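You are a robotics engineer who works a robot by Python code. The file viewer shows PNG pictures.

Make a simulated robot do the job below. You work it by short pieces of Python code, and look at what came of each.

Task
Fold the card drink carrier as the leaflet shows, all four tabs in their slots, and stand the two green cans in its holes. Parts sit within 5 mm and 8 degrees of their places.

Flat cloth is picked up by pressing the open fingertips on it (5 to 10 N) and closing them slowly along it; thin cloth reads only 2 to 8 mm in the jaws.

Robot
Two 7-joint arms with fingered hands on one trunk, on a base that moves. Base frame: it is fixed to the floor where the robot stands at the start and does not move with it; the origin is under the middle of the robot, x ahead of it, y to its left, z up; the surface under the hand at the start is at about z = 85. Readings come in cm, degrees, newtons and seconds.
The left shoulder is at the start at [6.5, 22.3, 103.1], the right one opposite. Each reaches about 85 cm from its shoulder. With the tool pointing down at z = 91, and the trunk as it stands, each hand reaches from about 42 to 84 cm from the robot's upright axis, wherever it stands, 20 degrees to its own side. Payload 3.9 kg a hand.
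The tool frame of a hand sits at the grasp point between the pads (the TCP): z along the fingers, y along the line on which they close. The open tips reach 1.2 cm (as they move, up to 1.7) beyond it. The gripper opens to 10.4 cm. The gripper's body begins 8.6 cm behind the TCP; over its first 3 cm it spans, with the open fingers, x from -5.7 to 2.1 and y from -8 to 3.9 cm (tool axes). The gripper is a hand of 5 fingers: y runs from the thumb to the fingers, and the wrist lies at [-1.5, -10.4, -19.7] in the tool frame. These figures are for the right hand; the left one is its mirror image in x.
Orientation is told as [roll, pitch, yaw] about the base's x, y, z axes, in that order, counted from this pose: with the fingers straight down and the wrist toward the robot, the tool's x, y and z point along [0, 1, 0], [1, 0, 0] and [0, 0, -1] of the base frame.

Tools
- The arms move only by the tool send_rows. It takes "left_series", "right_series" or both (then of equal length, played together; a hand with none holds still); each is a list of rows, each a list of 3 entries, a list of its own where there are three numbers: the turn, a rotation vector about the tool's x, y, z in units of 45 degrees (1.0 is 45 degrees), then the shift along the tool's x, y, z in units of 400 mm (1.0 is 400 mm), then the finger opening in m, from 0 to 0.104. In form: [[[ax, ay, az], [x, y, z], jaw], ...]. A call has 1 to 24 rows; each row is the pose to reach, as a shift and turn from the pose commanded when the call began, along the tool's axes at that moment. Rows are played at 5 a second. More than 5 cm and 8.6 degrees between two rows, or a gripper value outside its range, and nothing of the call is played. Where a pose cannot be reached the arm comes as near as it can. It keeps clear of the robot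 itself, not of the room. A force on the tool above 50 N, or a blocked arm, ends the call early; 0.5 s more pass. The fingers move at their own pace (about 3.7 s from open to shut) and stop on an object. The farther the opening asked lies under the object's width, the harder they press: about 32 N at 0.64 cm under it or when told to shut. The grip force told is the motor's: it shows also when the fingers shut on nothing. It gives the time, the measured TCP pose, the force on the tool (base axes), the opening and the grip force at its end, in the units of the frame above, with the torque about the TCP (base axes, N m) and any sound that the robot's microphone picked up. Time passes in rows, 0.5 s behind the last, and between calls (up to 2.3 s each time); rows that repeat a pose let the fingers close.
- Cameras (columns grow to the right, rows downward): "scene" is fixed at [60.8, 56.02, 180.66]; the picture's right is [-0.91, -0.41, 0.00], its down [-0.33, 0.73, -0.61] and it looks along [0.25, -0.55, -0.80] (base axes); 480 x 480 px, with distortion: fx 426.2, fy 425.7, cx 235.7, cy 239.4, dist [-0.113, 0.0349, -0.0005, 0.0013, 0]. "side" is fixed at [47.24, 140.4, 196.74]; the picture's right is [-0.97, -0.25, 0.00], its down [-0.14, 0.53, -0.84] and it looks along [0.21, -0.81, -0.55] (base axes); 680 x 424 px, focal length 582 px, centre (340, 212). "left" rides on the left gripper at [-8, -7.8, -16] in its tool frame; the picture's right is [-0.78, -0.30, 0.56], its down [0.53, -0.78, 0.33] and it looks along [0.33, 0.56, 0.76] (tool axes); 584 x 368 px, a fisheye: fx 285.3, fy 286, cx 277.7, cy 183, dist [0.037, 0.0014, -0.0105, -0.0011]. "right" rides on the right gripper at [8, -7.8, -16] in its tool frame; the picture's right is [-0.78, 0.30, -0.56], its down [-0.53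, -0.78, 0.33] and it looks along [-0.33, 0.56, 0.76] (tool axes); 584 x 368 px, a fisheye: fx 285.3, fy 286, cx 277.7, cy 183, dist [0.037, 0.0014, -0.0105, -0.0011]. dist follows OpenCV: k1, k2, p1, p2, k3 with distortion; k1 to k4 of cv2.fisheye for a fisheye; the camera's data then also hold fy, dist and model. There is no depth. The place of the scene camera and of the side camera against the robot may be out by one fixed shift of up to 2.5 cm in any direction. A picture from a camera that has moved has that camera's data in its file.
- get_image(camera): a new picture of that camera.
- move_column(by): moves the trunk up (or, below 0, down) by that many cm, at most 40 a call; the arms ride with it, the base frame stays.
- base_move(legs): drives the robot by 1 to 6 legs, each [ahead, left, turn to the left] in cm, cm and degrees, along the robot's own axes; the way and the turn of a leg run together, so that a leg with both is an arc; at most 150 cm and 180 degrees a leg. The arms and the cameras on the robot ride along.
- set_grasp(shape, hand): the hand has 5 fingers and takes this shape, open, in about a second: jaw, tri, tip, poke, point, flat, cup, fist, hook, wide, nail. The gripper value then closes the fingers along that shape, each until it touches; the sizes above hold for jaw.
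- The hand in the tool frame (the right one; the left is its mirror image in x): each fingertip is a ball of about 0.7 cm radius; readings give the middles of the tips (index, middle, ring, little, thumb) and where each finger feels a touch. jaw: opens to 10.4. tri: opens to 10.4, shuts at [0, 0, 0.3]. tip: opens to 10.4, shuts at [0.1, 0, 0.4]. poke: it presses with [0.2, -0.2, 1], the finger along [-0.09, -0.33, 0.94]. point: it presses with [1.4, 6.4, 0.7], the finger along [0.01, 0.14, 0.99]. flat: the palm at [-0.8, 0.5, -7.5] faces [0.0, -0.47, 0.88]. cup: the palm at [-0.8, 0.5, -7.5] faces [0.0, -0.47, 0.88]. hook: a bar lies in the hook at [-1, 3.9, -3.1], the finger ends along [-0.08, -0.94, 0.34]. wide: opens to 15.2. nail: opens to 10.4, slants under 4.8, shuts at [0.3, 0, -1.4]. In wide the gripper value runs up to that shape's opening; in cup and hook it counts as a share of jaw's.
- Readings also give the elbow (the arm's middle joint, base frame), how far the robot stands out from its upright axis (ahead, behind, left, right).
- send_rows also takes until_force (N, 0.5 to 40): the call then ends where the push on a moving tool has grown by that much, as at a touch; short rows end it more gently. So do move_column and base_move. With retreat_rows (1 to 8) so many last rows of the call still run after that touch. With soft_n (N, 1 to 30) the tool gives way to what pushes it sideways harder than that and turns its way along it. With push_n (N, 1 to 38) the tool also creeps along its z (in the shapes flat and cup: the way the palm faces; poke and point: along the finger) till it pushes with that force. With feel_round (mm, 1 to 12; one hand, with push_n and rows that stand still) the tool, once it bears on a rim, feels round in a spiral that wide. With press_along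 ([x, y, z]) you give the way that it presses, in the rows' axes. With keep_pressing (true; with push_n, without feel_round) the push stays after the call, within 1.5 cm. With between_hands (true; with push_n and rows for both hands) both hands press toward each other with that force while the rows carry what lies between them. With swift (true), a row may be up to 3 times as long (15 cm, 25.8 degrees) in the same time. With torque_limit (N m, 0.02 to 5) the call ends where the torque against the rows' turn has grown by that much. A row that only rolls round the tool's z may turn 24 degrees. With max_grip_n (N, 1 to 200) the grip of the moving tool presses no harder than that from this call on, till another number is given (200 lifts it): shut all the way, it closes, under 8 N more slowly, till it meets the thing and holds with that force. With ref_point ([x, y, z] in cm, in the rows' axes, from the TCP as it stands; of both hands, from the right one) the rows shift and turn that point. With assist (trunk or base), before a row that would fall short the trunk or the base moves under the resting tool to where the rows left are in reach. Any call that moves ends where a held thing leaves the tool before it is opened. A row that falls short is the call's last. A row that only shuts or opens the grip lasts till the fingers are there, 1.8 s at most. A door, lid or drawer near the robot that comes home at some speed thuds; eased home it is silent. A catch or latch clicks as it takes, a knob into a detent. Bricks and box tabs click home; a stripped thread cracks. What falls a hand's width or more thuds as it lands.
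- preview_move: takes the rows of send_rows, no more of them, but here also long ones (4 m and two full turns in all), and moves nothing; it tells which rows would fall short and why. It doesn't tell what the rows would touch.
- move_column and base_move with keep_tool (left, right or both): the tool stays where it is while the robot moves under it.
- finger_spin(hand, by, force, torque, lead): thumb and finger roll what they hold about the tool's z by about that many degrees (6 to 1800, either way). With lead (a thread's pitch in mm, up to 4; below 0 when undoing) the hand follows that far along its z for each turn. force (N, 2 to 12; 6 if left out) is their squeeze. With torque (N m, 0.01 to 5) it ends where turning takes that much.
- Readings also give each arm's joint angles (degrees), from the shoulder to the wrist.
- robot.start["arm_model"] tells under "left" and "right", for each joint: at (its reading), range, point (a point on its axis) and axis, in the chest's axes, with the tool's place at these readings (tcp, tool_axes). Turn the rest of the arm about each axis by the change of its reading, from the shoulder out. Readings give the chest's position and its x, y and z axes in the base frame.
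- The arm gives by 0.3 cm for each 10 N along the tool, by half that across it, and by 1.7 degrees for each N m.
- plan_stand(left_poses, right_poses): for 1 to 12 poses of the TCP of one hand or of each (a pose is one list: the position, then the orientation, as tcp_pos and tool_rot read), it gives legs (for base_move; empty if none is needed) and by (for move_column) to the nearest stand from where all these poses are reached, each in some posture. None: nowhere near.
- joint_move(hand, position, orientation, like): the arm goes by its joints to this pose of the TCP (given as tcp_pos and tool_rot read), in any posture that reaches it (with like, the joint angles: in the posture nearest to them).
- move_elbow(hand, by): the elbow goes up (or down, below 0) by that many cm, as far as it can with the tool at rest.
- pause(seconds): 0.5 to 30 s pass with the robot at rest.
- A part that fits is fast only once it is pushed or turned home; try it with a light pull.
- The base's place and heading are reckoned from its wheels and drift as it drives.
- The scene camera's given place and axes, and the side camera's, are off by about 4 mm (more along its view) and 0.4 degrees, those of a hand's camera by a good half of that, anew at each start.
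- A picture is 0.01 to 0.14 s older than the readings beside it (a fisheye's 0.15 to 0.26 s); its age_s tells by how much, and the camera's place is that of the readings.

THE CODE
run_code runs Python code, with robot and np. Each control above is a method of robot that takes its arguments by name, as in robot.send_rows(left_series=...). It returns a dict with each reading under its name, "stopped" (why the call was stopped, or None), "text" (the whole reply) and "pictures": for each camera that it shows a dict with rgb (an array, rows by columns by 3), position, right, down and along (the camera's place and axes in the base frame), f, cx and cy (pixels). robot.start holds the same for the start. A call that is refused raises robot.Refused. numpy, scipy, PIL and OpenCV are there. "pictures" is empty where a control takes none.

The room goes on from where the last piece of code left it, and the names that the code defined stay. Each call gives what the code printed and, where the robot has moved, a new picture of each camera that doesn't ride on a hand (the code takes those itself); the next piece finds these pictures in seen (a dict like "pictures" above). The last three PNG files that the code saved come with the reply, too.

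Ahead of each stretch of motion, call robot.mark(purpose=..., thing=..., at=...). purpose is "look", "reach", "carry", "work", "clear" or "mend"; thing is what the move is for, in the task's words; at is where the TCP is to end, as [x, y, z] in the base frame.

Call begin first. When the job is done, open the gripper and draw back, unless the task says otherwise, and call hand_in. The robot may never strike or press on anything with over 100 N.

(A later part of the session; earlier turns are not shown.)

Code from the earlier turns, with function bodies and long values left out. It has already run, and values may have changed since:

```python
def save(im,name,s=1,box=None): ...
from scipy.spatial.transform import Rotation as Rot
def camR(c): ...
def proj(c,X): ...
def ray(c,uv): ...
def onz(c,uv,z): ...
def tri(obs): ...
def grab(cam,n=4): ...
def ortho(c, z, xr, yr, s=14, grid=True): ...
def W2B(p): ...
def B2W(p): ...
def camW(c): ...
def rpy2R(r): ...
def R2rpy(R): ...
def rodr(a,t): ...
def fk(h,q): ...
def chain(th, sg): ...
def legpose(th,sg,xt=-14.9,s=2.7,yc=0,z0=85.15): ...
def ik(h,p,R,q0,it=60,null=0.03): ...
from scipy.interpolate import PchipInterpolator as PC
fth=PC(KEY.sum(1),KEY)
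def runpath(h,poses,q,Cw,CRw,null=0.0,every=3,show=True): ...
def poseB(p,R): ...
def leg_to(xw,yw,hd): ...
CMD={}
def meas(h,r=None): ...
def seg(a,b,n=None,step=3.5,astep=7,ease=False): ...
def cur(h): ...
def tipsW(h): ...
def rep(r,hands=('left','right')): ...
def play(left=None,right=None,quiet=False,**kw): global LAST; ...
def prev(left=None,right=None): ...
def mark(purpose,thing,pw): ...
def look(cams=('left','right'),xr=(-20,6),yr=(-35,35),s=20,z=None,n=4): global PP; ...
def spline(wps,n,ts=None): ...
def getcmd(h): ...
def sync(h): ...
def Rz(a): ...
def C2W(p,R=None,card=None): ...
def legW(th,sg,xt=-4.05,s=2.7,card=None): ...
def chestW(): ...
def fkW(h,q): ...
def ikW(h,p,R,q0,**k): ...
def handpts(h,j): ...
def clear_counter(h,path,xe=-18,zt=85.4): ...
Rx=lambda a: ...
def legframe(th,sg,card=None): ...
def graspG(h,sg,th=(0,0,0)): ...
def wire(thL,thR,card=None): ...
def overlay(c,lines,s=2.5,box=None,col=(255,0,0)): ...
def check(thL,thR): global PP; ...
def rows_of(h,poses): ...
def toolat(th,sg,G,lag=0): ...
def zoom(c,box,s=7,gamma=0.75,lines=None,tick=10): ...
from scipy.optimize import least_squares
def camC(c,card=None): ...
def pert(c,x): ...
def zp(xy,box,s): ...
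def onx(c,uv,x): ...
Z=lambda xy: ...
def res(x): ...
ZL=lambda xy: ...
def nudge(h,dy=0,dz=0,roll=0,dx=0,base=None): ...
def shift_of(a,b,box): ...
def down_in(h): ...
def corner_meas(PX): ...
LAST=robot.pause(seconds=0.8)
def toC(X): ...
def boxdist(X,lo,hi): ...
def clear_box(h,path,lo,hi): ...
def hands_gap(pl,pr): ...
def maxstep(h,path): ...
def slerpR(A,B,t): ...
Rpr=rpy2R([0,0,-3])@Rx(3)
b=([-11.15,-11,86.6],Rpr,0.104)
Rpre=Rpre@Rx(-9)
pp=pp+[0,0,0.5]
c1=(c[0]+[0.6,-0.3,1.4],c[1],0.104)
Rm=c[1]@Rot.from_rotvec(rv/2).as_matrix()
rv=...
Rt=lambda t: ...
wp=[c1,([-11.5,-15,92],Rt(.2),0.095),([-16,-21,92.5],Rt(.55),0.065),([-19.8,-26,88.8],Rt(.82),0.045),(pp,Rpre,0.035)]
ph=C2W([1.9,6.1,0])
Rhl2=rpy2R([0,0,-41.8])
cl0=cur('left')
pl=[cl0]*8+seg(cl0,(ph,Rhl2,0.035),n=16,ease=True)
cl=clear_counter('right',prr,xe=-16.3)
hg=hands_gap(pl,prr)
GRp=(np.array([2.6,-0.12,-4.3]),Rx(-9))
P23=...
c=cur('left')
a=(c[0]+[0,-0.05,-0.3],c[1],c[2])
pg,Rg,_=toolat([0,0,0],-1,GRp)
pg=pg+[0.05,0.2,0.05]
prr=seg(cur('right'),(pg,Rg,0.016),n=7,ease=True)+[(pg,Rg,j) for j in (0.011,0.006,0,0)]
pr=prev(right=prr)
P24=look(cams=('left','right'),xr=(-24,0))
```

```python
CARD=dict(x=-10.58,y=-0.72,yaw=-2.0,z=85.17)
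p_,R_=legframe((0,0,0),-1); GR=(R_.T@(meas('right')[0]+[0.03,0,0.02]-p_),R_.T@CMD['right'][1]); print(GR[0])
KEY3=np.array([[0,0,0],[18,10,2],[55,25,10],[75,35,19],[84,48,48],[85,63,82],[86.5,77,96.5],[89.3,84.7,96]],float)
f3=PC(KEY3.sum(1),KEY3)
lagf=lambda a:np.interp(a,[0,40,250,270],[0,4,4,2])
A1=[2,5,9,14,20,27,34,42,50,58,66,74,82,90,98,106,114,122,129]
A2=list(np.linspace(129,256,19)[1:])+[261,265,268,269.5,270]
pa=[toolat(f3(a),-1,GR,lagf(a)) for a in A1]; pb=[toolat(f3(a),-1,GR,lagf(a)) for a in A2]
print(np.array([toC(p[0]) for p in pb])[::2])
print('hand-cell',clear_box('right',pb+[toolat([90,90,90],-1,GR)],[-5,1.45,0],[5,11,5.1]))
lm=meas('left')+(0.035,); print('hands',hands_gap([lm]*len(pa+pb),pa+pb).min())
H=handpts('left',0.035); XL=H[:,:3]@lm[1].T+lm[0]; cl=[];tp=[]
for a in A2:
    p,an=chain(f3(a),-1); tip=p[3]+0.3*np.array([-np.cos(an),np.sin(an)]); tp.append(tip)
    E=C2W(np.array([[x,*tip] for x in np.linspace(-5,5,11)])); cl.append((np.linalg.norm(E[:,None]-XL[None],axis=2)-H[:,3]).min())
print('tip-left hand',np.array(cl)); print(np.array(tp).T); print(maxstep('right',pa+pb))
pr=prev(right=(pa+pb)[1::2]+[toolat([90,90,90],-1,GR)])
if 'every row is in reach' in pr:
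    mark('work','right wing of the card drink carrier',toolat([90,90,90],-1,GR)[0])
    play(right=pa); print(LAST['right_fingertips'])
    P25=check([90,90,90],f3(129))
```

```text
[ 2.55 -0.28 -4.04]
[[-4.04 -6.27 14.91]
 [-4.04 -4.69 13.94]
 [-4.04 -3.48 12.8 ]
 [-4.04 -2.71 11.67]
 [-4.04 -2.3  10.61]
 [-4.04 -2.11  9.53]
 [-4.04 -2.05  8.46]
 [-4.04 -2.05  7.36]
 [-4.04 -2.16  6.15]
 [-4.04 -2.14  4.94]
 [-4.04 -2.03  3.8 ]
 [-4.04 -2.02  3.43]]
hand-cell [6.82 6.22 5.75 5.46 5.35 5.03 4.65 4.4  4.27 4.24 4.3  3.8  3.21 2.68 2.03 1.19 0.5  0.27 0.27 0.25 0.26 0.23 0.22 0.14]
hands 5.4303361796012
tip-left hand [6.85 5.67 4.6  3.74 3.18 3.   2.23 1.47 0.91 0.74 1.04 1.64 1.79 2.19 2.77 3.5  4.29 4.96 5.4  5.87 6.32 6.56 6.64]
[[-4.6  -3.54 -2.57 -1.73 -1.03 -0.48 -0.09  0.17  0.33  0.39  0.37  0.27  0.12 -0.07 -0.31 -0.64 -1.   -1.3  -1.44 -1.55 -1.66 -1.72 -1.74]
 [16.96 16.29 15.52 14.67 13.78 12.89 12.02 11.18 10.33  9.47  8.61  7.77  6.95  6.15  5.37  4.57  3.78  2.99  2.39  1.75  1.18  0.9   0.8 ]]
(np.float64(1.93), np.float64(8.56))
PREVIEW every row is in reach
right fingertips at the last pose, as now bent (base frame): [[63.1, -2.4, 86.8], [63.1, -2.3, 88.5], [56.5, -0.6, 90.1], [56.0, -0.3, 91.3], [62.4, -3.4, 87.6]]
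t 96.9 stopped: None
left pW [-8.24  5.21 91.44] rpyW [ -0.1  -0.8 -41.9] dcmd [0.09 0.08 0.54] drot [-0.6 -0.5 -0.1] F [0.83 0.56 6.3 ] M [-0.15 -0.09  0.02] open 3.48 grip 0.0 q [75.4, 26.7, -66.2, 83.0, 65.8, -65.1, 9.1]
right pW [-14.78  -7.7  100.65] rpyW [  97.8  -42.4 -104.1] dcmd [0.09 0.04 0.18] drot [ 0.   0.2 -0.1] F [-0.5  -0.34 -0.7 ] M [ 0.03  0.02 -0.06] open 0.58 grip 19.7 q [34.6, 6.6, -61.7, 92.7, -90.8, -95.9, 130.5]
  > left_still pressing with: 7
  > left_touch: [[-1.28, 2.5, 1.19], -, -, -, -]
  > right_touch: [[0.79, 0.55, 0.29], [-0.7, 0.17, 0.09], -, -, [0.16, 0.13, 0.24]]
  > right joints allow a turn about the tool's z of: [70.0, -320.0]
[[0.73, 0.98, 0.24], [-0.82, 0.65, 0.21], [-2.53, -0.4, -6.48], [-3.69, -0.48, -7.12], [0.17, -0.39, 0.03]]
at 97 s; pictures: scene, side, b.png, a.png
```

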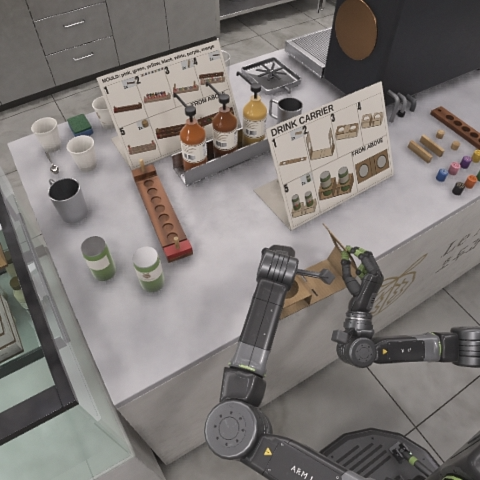

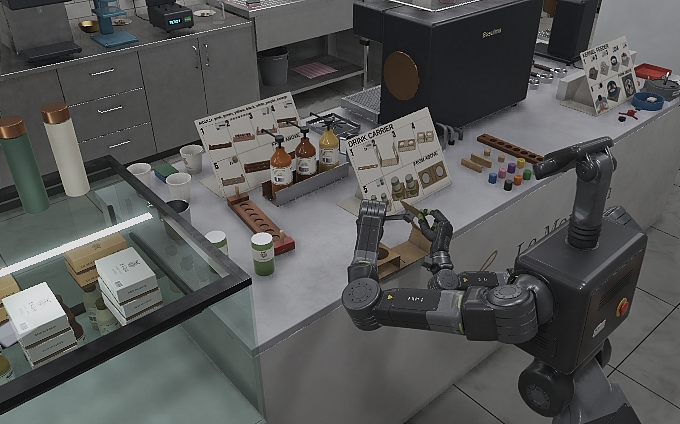

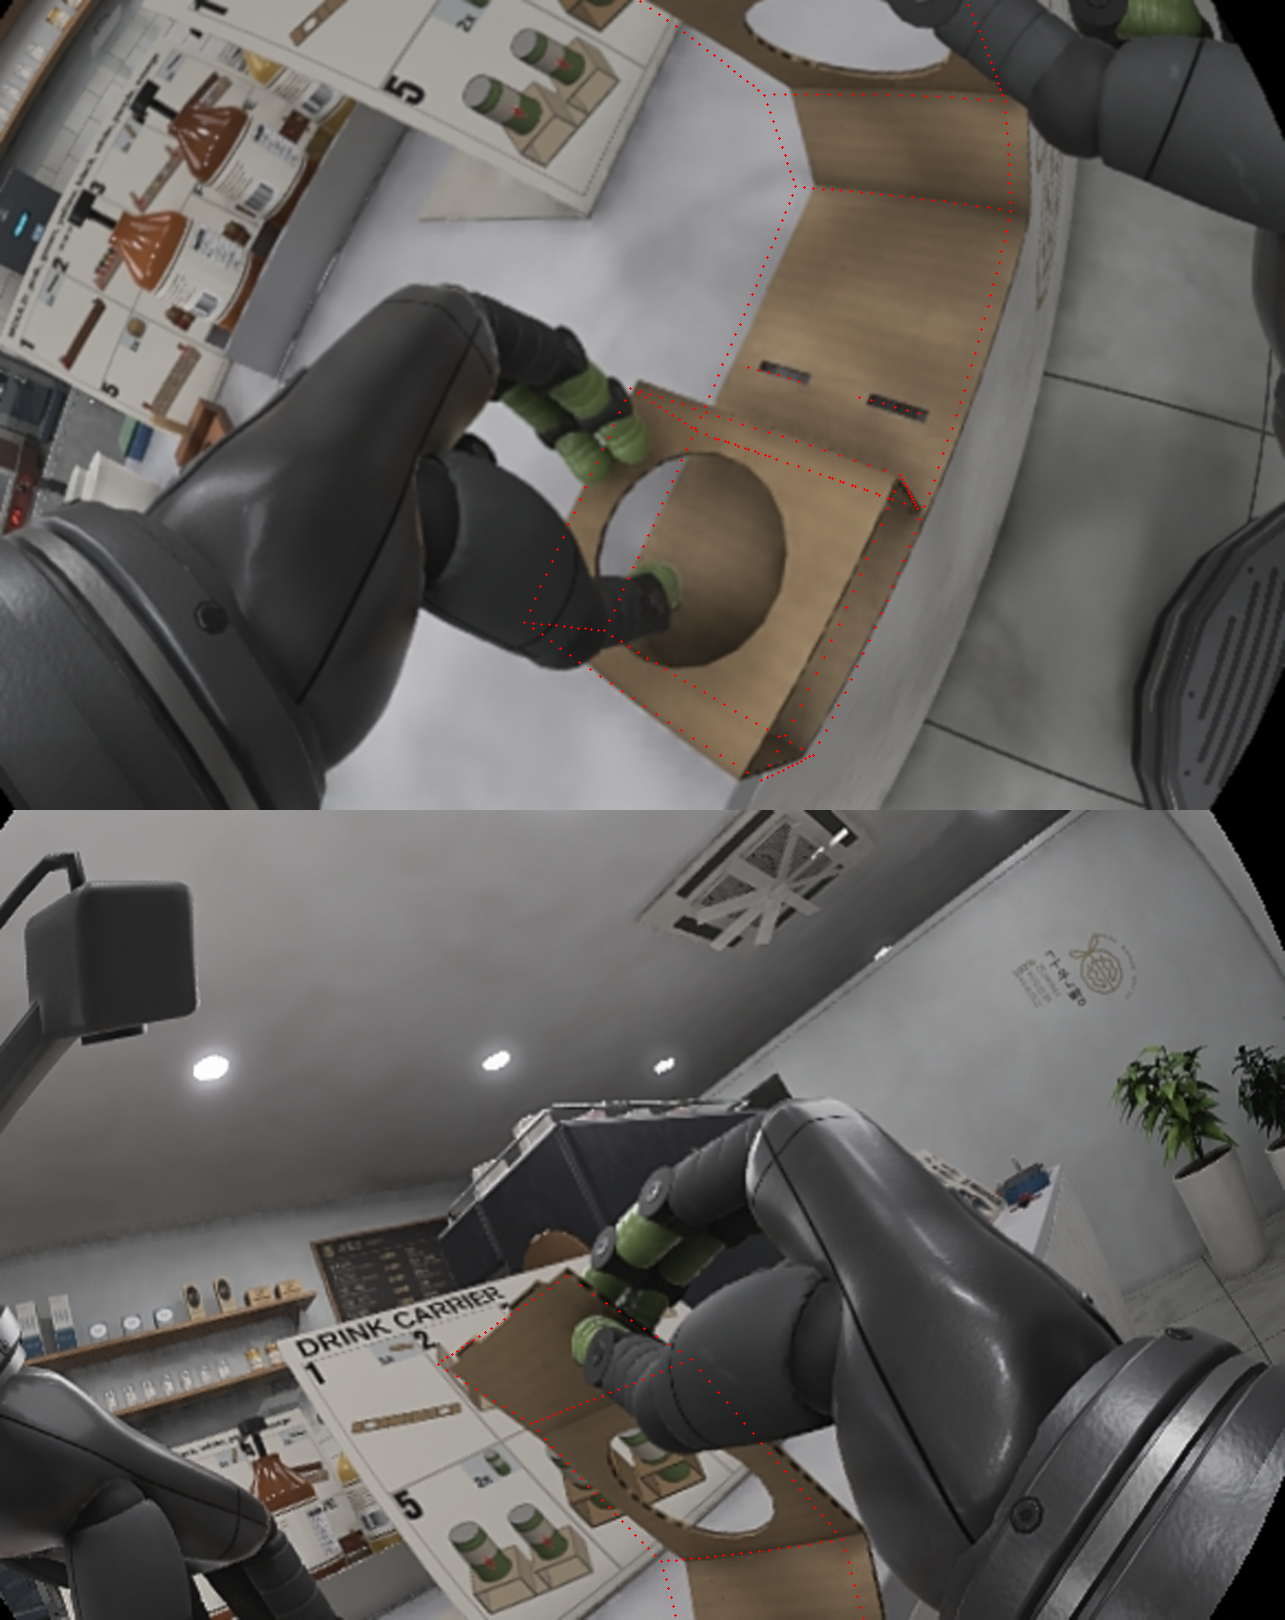

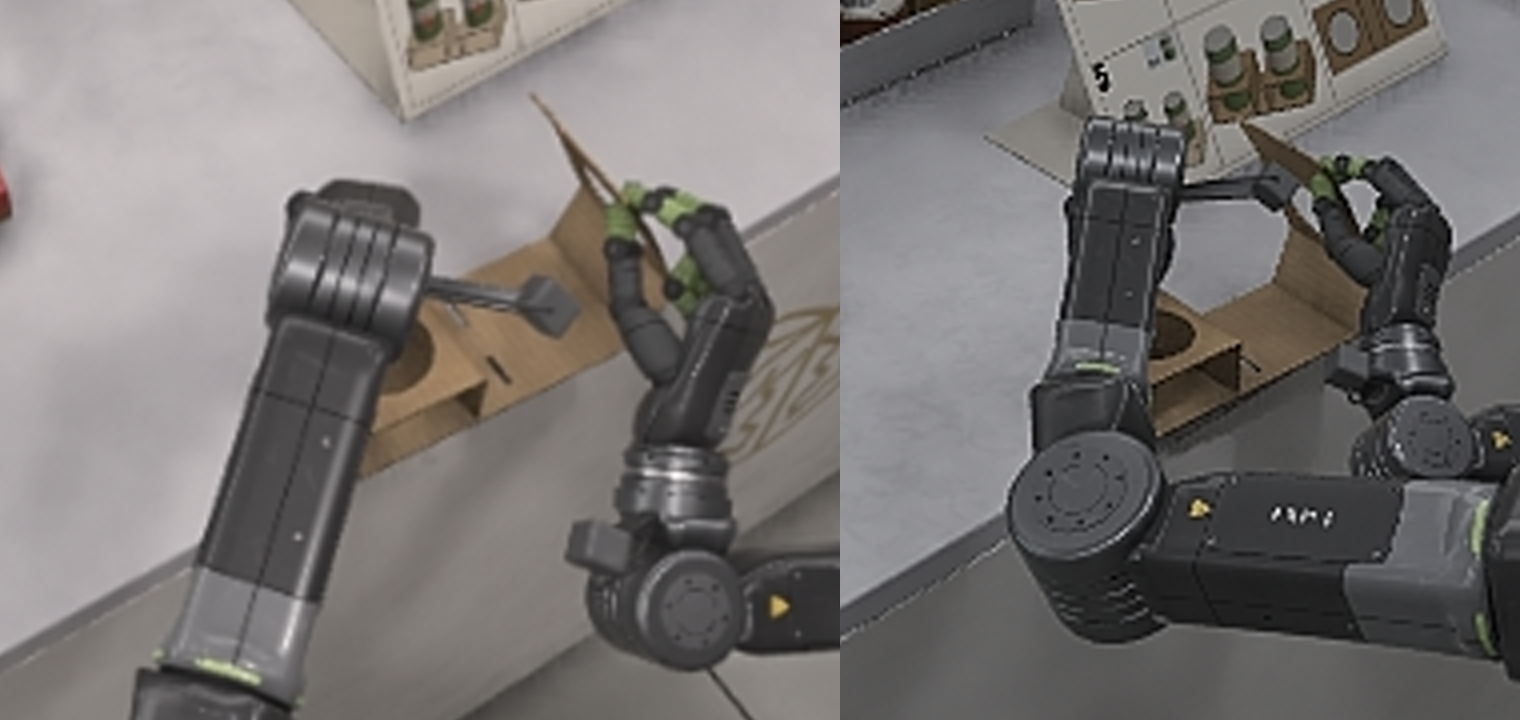

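```python
def fitcard(c,feats,s=2.2,box=(0,0),extra=None):
    cw=camW(c)
    def res(x):
        Q=Rot.from_euler('xyz',x[3:6],degrees=True).as_matrix()
        return np.concatenate([proj(cw,Q@np.array(X,float)+x[:3])-zp(uv,box,s) for X,uv in feats])
    so=least_squares(res,[CARD['x'],CARD['y'],CARD['z'],0,0,CARD['yaw']]); print(so.x,'res',np.abs(so.fun).max().round(2)); return so.x
F24=[((5,1.55,5.1),(632,378)),((-5,1.55,5.1),(898,460)),((-5,10.9,5.1),(761,766)),((-5,10.85,0),(811,744)),((-4.8,1.63,.1),(913,498)),((2.5,-1.64,.1),(774,365)),((-2.5,-1.64,.1),(888,397)),((5,-10.83,.1),(799,172)),((-5,-10.83,.1),(1012,210))]
F25=[((5,1.55,5.1),(639,381)),((-5,1.55,5.1),(901,476)),((-5,10.9,5.1),(741,778)),((-5,10.85,0),(804,751)),((-4.8,1.63,.1),(918,510)),((2.5,-1.64,.1),(785,372)),((-2.5,-1.64,.1),(897,408)),((5,-10.75,.1),(813,186)),((-5,-10.75,.1),(1028,213))]
x24=fitcard(P24['left'],F24); x25=fitcard(P25['left'],F25)
save(np.hstack([zoom(PX['left'],(270,30,480,368),3.6) for PX in (P24,P25)]),'a.png')
```

```text
[-10.42  -1.1   85.01  -0.34  -1.15  -2.97] res 2.63
[-10.8   -0.86  85.01  -0.52   2.01  -4.92] res 1.58
at 97 s; pictures: a.png
```

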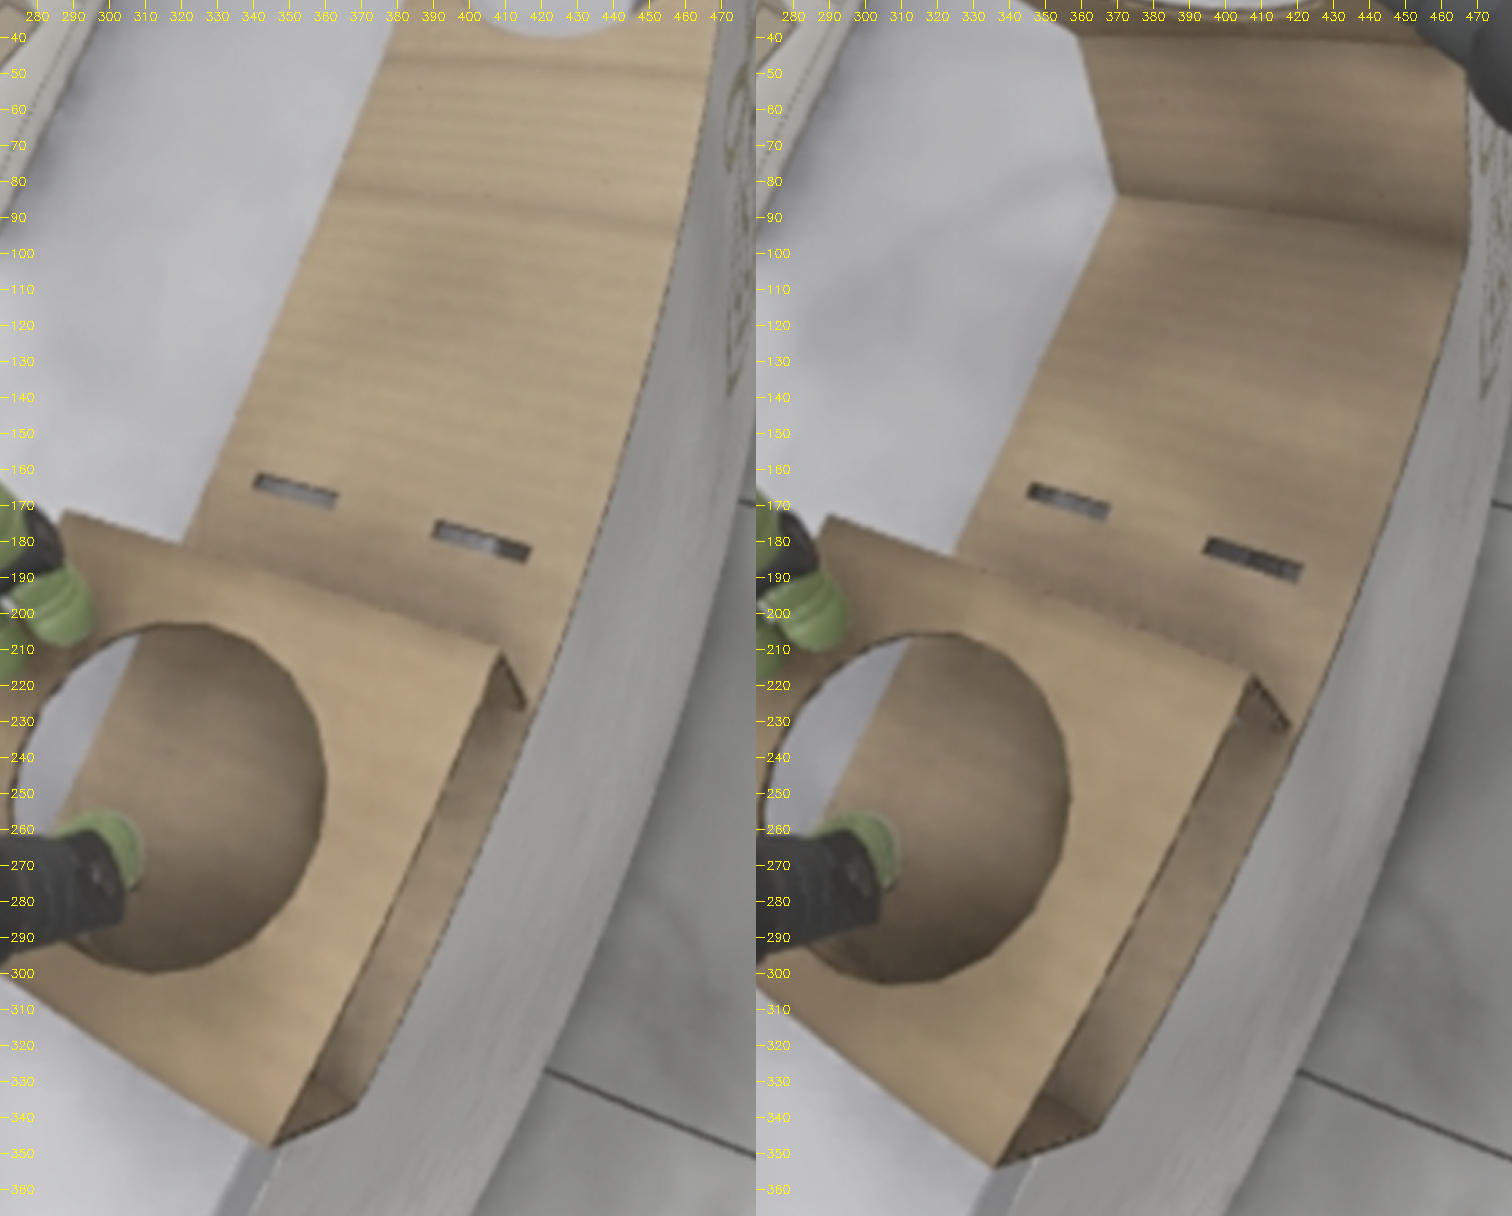

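```python
XF=[(5,1.55,5.1),(-5,1.55,5.1),(-5,10.9,5.1),(-5,10.85,0),(-4.8,1.63,.1),(2.5,-1.64,.1),(-2.5,-1.64,.1),(5,-10.8,.1),(-5,-10.8,.1)]
U24=[(64,510),(502,651),(272,1148),(358,1108),(524,708),(296,491),(481,542),(335,186),(680,235)]
U25=[(72,514),(498,675),(238,1168),(343,1129),(533,728),(312,502),(497,561),(361,195),(711,245)]
x24=fitcard(P24['left'],list(zip(XF,U24)),3.6,(270,30)); x25=fitcard(P25['left'],list(zip(XF,U25)),3.6,(270,30)); print(x25-x24)
xn=np.array([CARD['x'],CARD['y'],CARD['z'],0,0,CARD['yaw']])+x25-x24
cw=camW(P25['right'])
def res(v):
    x=xn+v[3:]; Q=Rot.from_euler('xyz',x[3:],degrees=True).as_matrix(); p,_=chain(v[:3],-1); r=[]
    for xx,i,uv in ((-4.8,3,(565,461)),(4.8,3,(447,556)),(5,2,(531,614)),(5,1,(688,751)),(-5,1,(863,725))):
        r+=list(proj(cw,Q@np.array([xx,*p[i]])+x[:3])+[2,1.5]-zp(uv,(0,0),2.2))
    return np.r_[r,v[3:6]*8,v[6:]*1.5]
so=least_squares(res,np.r_[f3(129),np.zeros(6)]); print(so.x[:3],so.x[:3].sum(),xn+so.x[3:],so.fun)
```

```text
[-10.43  -1.07  84.93  -0.2   -0.93  -2.76] res 0.91
[-10.85  -0.79  85.08  -0.23   2.18  -4.99] res 1.44
[-0.42  0.28  0.15 -0.03  3.11 -2.23]
[70.98 41.67 13.  ] 125.64772394867072 [-11.1   -0.45  85.38  -0.33   1.7   -4.4 ] [-1.03 -0.45 -0.53 -0.41  4.11  2.48 -2.5  -0.39 -0.09 -0.48 -0.8  -0.09  0.47 -0.45 -2.11 -0.26]
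at 97 s; pictures: none, as the robot has not moved
```

```python
thn=np.array([72,40,13.6]); Qn=Rot.from_euler('xyz',[-0.1,2.4,-4.3],degrees=True).as_matrix(); tn=np.array([-11.05,-0.45,85.35])
pc,Rc=legpose(thn,-1,xt=0,s=0,yc=0,z0=0); pw=Qn@pc+tn; Rw=Qn@Rc
pm,Rm=meas('right'); Rm0=Rot.from_rotvec(Qn[:,0]*np.radians(7.4)).as_matrix()@CMD['right'][1]
Gn=(Rw.T@(pm-pw),Rw.T@Rm0); print(Gn[0],Rot.from_matrix(Gn[1]).as_rotvec(degrees=True),GR[0],Rot.from_matrix(GR[1]).as_rotvec(degrees=True))
CARD=dict(x=-10.95,y=-0.45,yaw=-4.3,z=85.17)
rvn=Rot.from_matrix(Gn[1]).as_rotvec(degrees=True)
GR2=(np.array([2.6,-0.25,Gn[0][2]]),Rot.from_rotvec([rvn[0],rvn[1]*0.7,0],degrees=True).as_matrix())
KEY4=np.array([thn,[80,50,46],[81,65,80],[84,78,96],[89.3,84.2,96.5]],float); f4=PC(KEY4.sum(1),KEY4)
lagf=lambda a:np.interp(a,[125,250,270],[7.4,7.4,3])
A2=list(np.linspace(125.6,256,19)[1:])+[261,265,268,269.5,270]
p0_,R0_,_=toolat(f4(125.6),-1,GR2,7.4); dp=CMD['right'][0]-p0_; dR=Rot.from_matrix(CMD['right'][1]@R0_.T).as_rotvec(); print('blend',dp,np.degrees(dR))
pb=[]
for i,a in enumerate(A2):
    w=max(0,1-(i+1)/8); p,R,j=toolat(f4(a),-1,GR2,lagf(a)); pb.append((p+w*dp,Rot.from_rotvec(dR*w).as_matrix()@R,0.0))
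hc=clear_box('right',pb+[toolat([90,90,90],-1,GR2)],[-5,1.45,0],[5,11,5.1]); print('hand-cell',hc)
lm=meas('left')+(0.035,); print('hands',hands_gap([lm]*len(pb),pb).min())
XL=H[:,:3]@lm[1].T+lm[0]; cl=[];tp=[]
for a in A2:
    p,an=chain(f4(a),-1); tip=p[3]+0.3*np.array([-np.cos(an),np.sin(an)]); tp.append(tip)
    E=C2W(np.array([[x,*tip] for x in np.linspace(-5,5,11)])); cl.append((np.linalg.norm(E[:,None]-XL[None],axis=2)-H[:,3]).min())
print('tip-left hand',min(cl)); print(np.array(tp).T); print(maxstep('right',pb))
pr=prev(right=pb)
if 'every row is in reach' in pr and min(cl)>0.6 and hc.min()>0.05 and np.abs(dp).max()<1.2:
    play(right=pb); print(LAST['right_fingertips'])
    P26=check([90,90,90],f4(270))
    save(zoom(P26['left'],(270,50,480,250),6),'c.png')
```

```text
[ 2.31 -0.07 -3.81] [-8.96  3.11  0.3 ] [ 2.55 -0.28 -4.04] [-9.   -0.2  -0.02]
blend [ 0.43 -0.37  0.03] [0.26 1.69 0.65]
hand-cell [6.87 6.35 5.97 5.75 5.69 5.62 5.27 5.02 4.89 4.85 4.7  4.04 3.43 2.9  2.07 1.23 0.59 0.41 0.35 0.27 0.17 0.12 0.1  0.03]
hands 6.0912127092696675
tip-left hand 1.2744275180217794
[[-4.87 -3.87 -2.97 -2.18 -1.51 -0.99 -0.61 -0.34 -0.16 -0.07 -0.06 -0.12 -0.25 -0.42 -0.66 -0.96 -1.27 -1.49 -1.57 -1.63 -1.69 -1.74 -1.75]
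 [16.97 16.32 15.59 14.81 13.98 13.14 12.32 11.48 10.6   9.71  8.81  7.93  7.08  6.26  5.43  4.59  3.77  2.99  2.39  1.75  1.23  0.97  0.88]]
(np.float64(0.9), np.float64(7.94))
PREVIEW every row is in reach
right fingertips at the last pose, as now bent (base frame): [[63.2, -1.9, 87.9], [63.1, -2.1, 89.4], [56.8, 0.3, 91.5], [56.3, 0.6, 92.7], [62.4, -3.0, 88.5]]
at 97 s; pictures: scene, side
```

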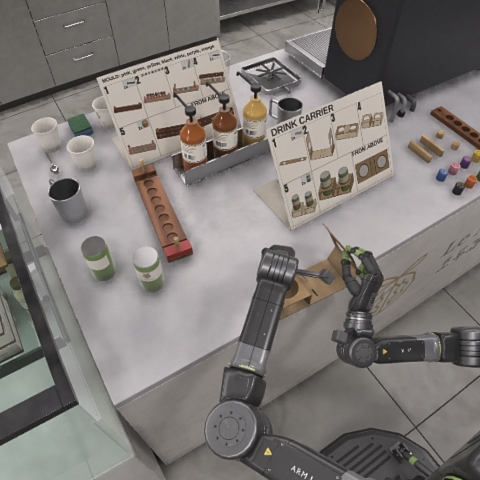

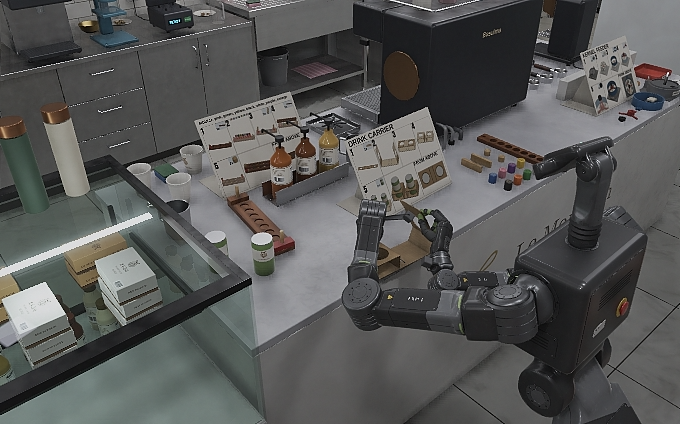

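```python
GR2=(np.array([2.5,-0.28,-3.95]),GR2[1])
p0_,R0_,_=toolat(f4(125.6),-1,GR2,7.4); dp=CMD['right'][0]-p0_; dR=Rot.from_matrix(CMD['right'][1]@R0_.T).as_rotvec()
pb=[]
for i,a in enumerate(A2):
    w=max(0,1-(i+1)/8); p,R,j=toolat(f4(a),-1,GR2,lagf(a)); pb.append((p+w*dp,Rot.from_rotvec(dR*w).as_matrix()@R,0.0))
print(clear_box('right',pb,[-5,1.45,0],[5,11,5.1])[-8:])
play(right=pb); print(LAST['right_fingertips'])
P26=check([90,90,90],f4(270))
save(zoom(P26['left'],(270,50,480,250),6),'c.png')
```

```text
[1.35 0.71 0.49 0.42 0.34 0.23 0.18 0.16]
t 102.1 stopped: None
left pW [-8.26  5.11 91.38] rpyW [ -0.1  -0.8 -41.9] dcmd [ 0.07 -0.01  0.48] drot [-0.6 -0.5 -0.1] F [-1.08  2.65  6.9 ] M [-0.15 -0.06 -0.04] open 3.48 grip 0.0 q [75.3, 26.9, -66.2, 83.2, 65.8, -65.2, 9.2]
right pW [-15.15  -2.23  88.85] rpyW [-87.3   3.   95. ] dcmd [-0.11 -0.06  0.12] drot [-0.2  0.   0.3] F [-0.6  -1.25 -0.6 ] M [ 0.08 -0.01  0.  ] open 0.54 grip 20.1 q [59.6, 40.1, -92.5, 112.3, -44.0, -35.6, 13.9]
  > left_still pressing with: 7
  > left_touch: [[-1.2, 2.66, 1.19], -, -, -, -]
  > right_touch: [[0.8, 0.72, 0.25], [-0.78, 0.2, 0.13], -, -, [-0.01, 0.2, 0.17]]
  > right joints allow a turn about the tool's z of: [190.0, -180.0]
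[[0.69, 1.14, 0.42], [-0.9, 0.61, 0.24], [-2.53, -0.4, -6.48], [-3.69, -0.48, -7.12], [0.13, -0.39, 0.08]]
at 102 s; pictures: scene, side, b.png, a.png, c.png
```

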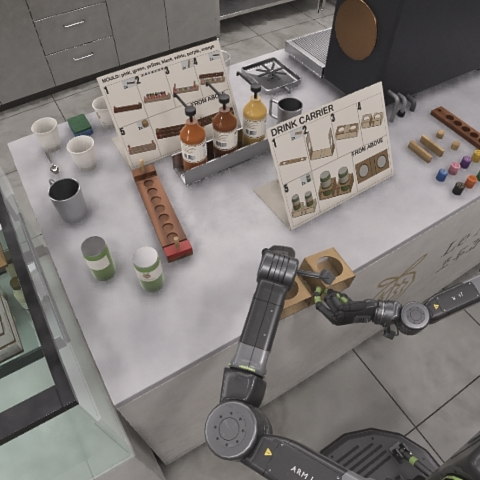

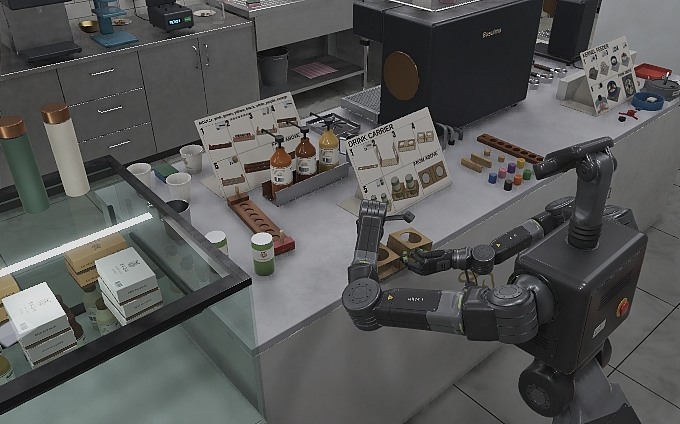

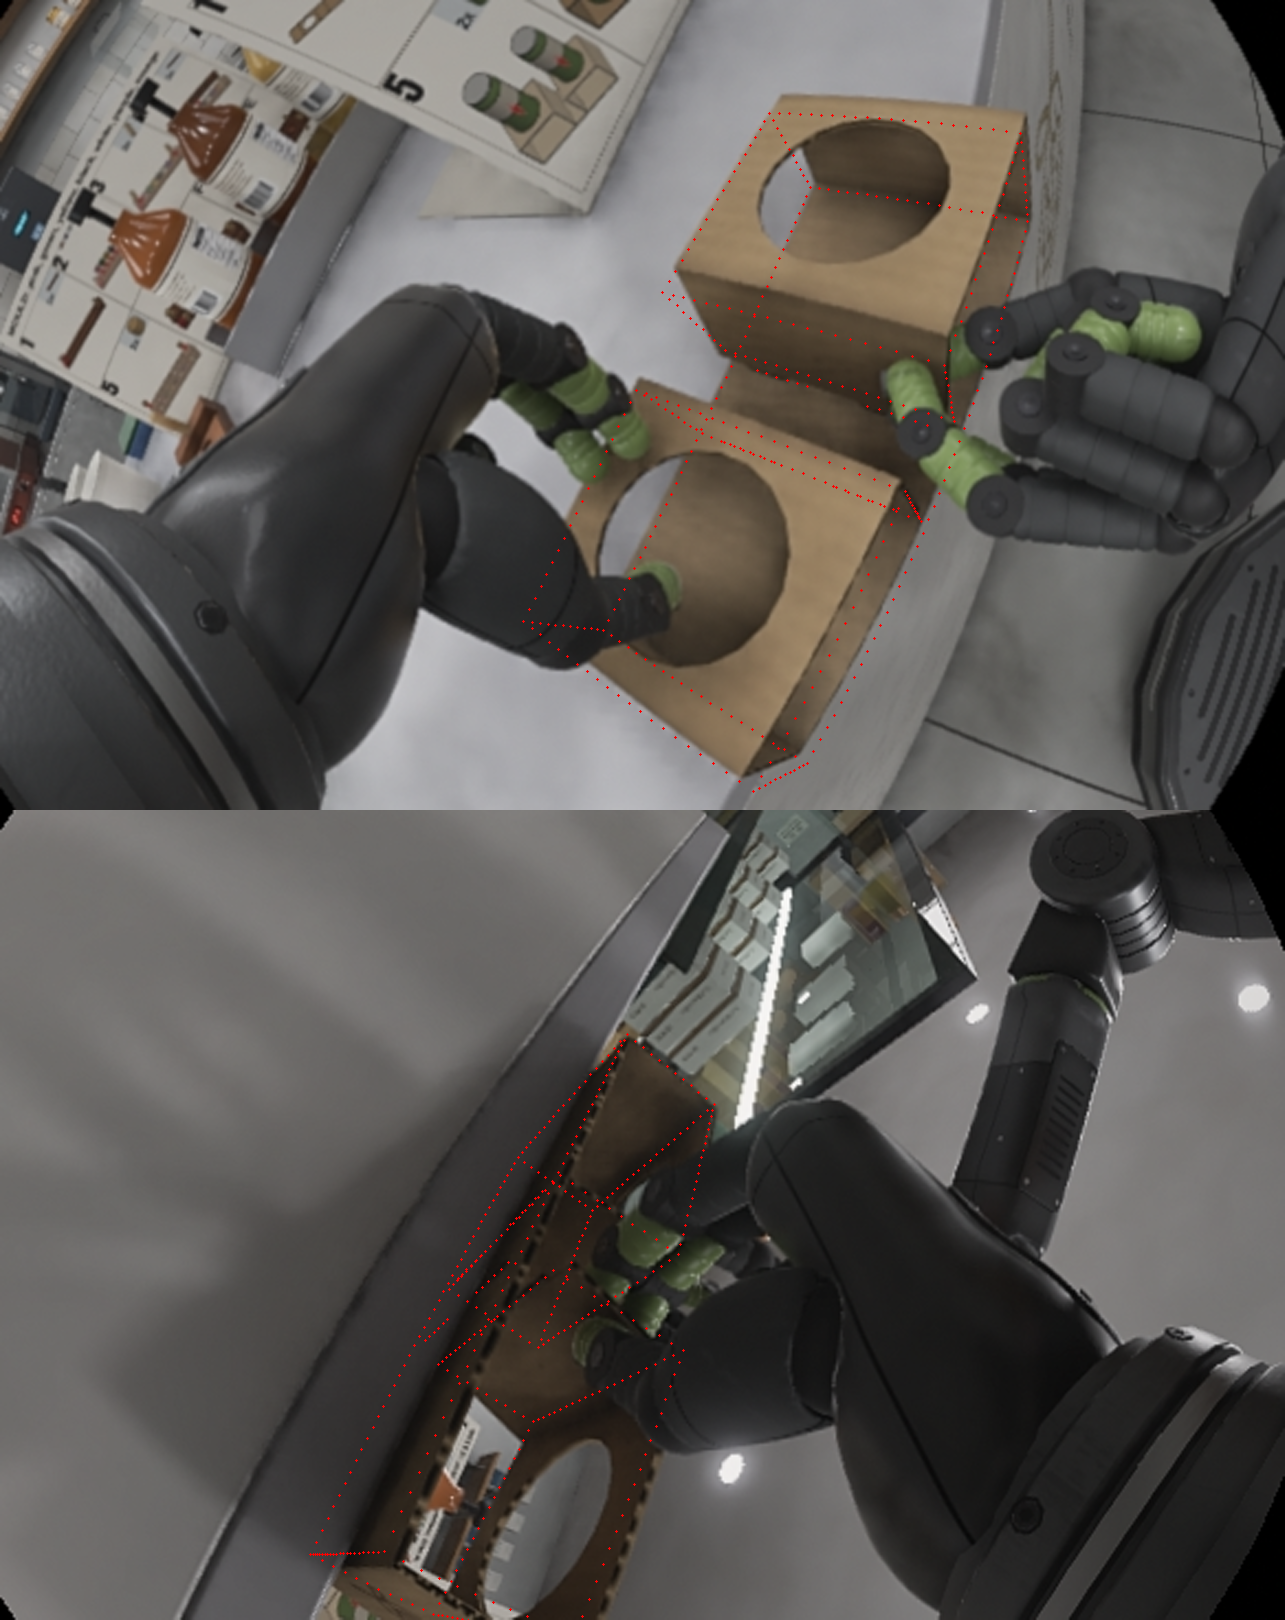

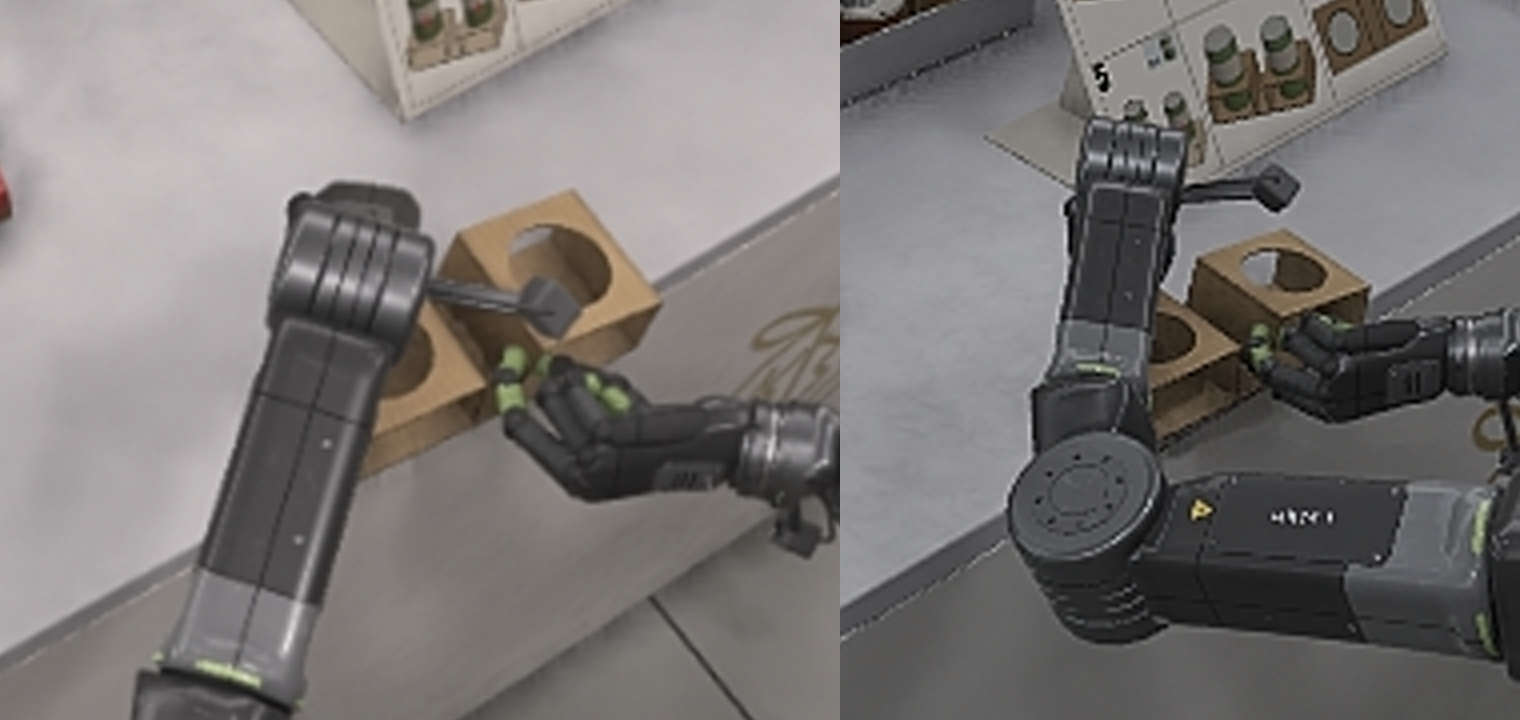

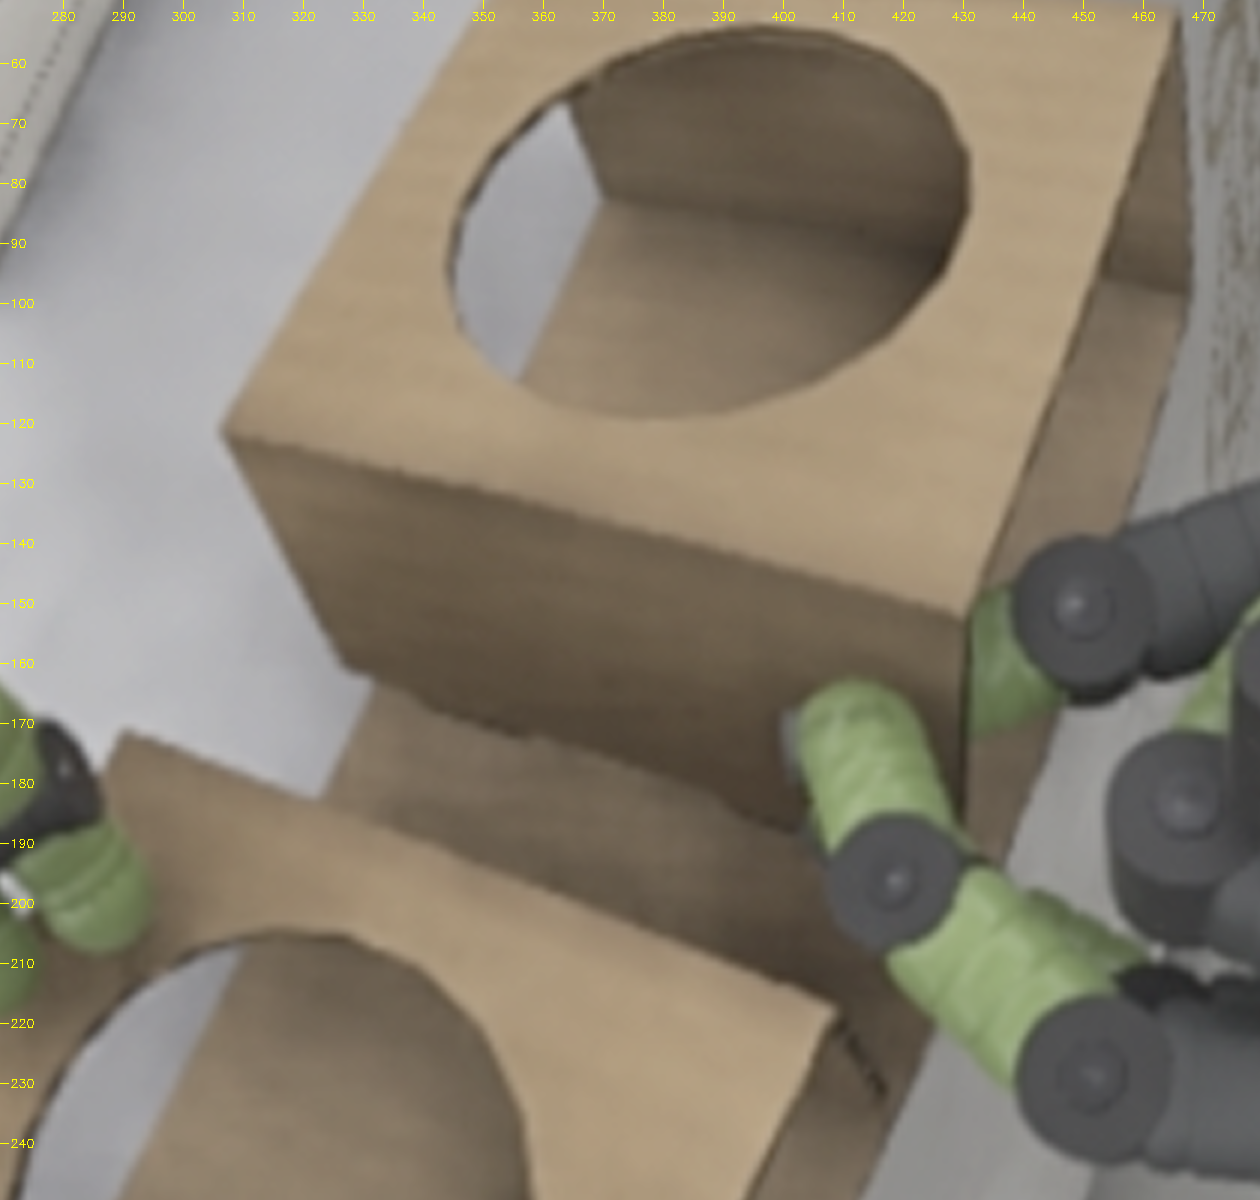

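```python
def fitcam(c,feats,edges=()):
    c0=camC(c)
    def res(x):
        cc=pert(c0,x); r=[]
        for X,uv in feats: r+=list(proj(cc,np.array(X,float))-uv)
        for xx,uv in edges: r.append((onz(cc,uv,.1)[0]-xx)*11)
        return np.array(r)
    so=least_squares(res,np.zeros(6)); print('cam',so.x,'res',np.abs(so.fun).max().round(2)); return pert(c0,so.x)
Z6=lambda xy:zp(xy,(270,50),6); Z2=lambda xy:zp(xy,(0,0),2.2)
cf24=fitcam(P24['left'],[(X,zp(u,(270,30),3.6)) for X,u in zip(XF,U24)])
cf26=fitcam(P26['left'],[((5,1.55,5.1),Z6((124,729))),((-5,1.55,5.1),Z6((836,1012))),((-4.8,1.6,.1),Z6((885,1093))),((5,-10.75,.1),Z6((604,200))),((-5,-10.75,.1),Z6((1186,295))),((-5,10.9,5.1),Z2((741,777))),((-5,10.85,0),Z2((799,752)))],[(5,Z6((372,680))),(5,Z6((322,798))),(-5,Z6((1060,712))),(-5,Z6((860,1198)))])
print('c3',onx(cf26,Z6((220,431)),5),onx(cf26,Z6((968,617)),-5),'shoulder',onx(cf26,Z6((342,667)),4.8),'tab',onx(cf26,Z6((535,739)),1.6),'c2',onx(cf26,Z2((782,94)),5))
print(cf26['position'])
save(zoom(grab('right',10),(150,130,330,368),5,0.45),'a.png')
```

```text
cam [-0.07  0.76  0.41  0.19  0.94 -1.53] res 0.91
cam [-0.52 -0.02  0.09  0.28 -0.54  1.43] res 1.1
c3 [ 5.   -2.44  6.04] [-5.   -2.5   5.99] shoulder [ 4.8  -1.07  1.43] tab [ 1.6  -1.09  0.94] c2 [  5.   -11.7    5.02]
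[-9.5   4.22 22.23]
at 102 s; pictures: a.png
```

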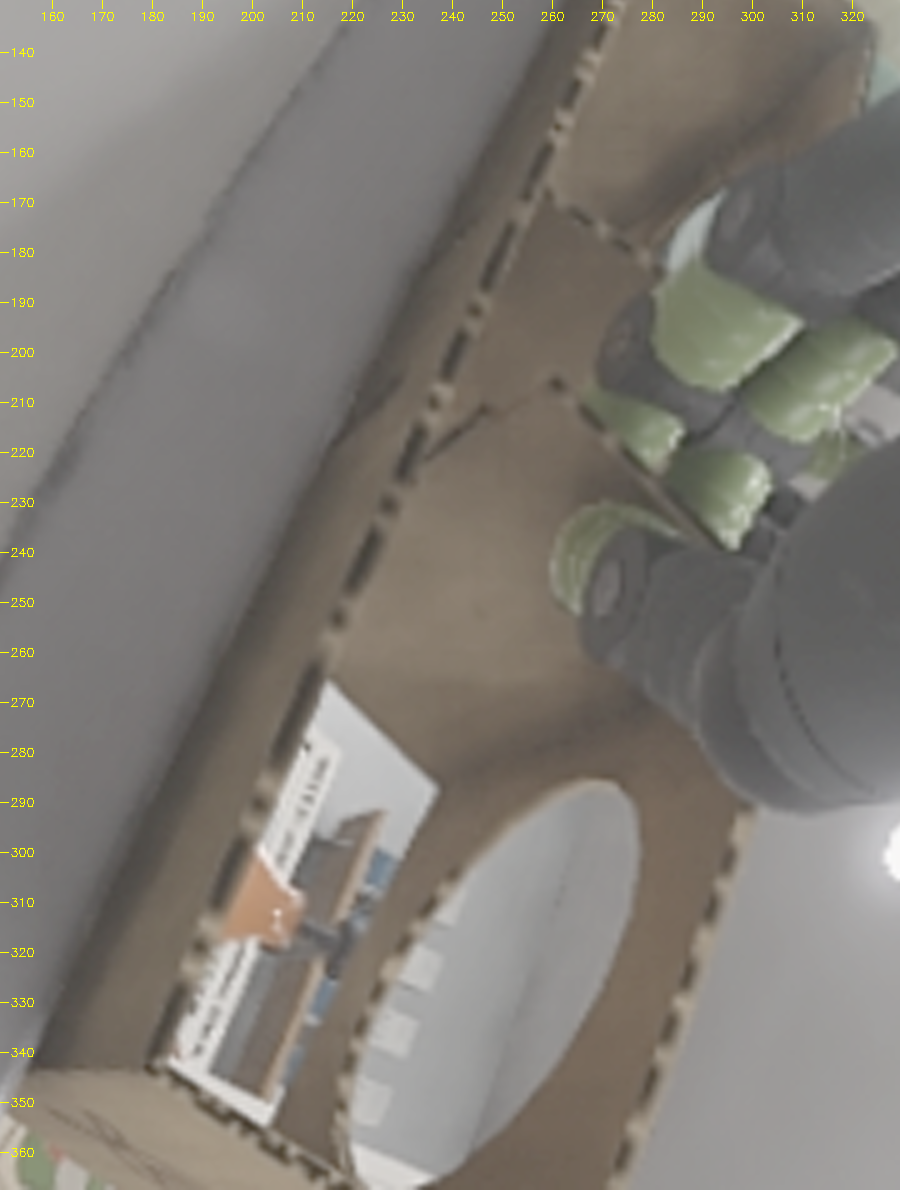

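```python
c=cur('right'); a=nudge('right',-0.1,0.1,-20); b=nudge('right',0.1,-0.4,-6)
path=seg(c,a,n=6)+seg(a,b,n=5)
print(clear_box('right',path,[-5,1.45,0],[5,11,5.1]),clear_box('right',path,[-5,-11,-.1],[5,11,.1]))
pr=prev(right=path)
play(right=path,max_grip_n=28); print(LAST['right_fingertips'])
P27={c:grab(c,10) for c in ('left','right')}
save(zoom(P27['left'],(270,50,480,250),6),'c.png')
save(zoom(P27['right'],(150,130,330,368),5,0.45),'a.png')
print([shift_of(P26['left'],P27['left'],b_) for b_ in ((284,165,298,179),(362,75,380,92),(325,340,372,362),(400,212,422,236))])
```

```text
[0.14 0.12 0.11 0.11 0.12 0.13 0.1  0.06 0.04 0.02 0.  ] [1.49 1.38 1.27 1.17 1.07 0.97 0.97 0.96 0.97 0.97 0.98]
PREVIEW every row is in reach
right fingertips at the last pose, as now bent (base frame): [[63.2, -1.8, 87.5], [63.0, -1.9, 89.2], [56.9, 0.7, 91.3], [56.5, 1.1, 92.5], [62.3, -2.8, 88.3]]
t 104.7 stopped: None
left pW [-8.32  5.06 91.42] rpyW [ -0.   -0.7 -41.9] dcmd [ 0.01 -0.07  0.52] drot [-0.5 -0.5 -0.1] F [-0.21  1.55  7.4 ] M [-0.13 -0.14  0.05] open 3.47 grip 0.0 q [75.4, 26.8, -66.2, 83.2, 65.8, -65.3, 9.2]
right pW [-14.96  -2.07  88.32] rpyW [-86.2   8.6  94.9] dcmd [ 0.07  0.01 -0.01] drot [0.1 0.2 0.1] F [-0.3  -0.09 -0.3 ] M [ 0.03 -0.04 -0.01] open 0.36 grip 27.8 q [63.8, 39.4, -95.9, 113.4, -34.9, -37.5, 5.4]
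  > left_still pressing with: 7
  > left_touch: [[-1.11, 2.7, 1.21], [1.37, 2.29, 1.24], -, -, -]
  > right_touch: [[1.01, 0.36, 0.14], [-0.57, 0.41, 0.24], -, -, [-0.07, 0.14, 0.23]]
  > right joints allow a turn about the tool's z of: [190.0, -180.0]
[[0.99, 0.8, 0.3], [-0.55, 0.77, 0.31], [-2.53, -0.4, -6.48], [-3.69, -0.48, -7.12], [0.03, -0.32, 0.13]]
[array([0.81, 0.36], dtype=float32), array([0.99, 2.72], dtype=float32), array([-0.19,  0.19], dtype=float32), array([0.53, 2.53], dtype=float32)]
at 105 s; pictures: scene, side, c.png, a.png
```

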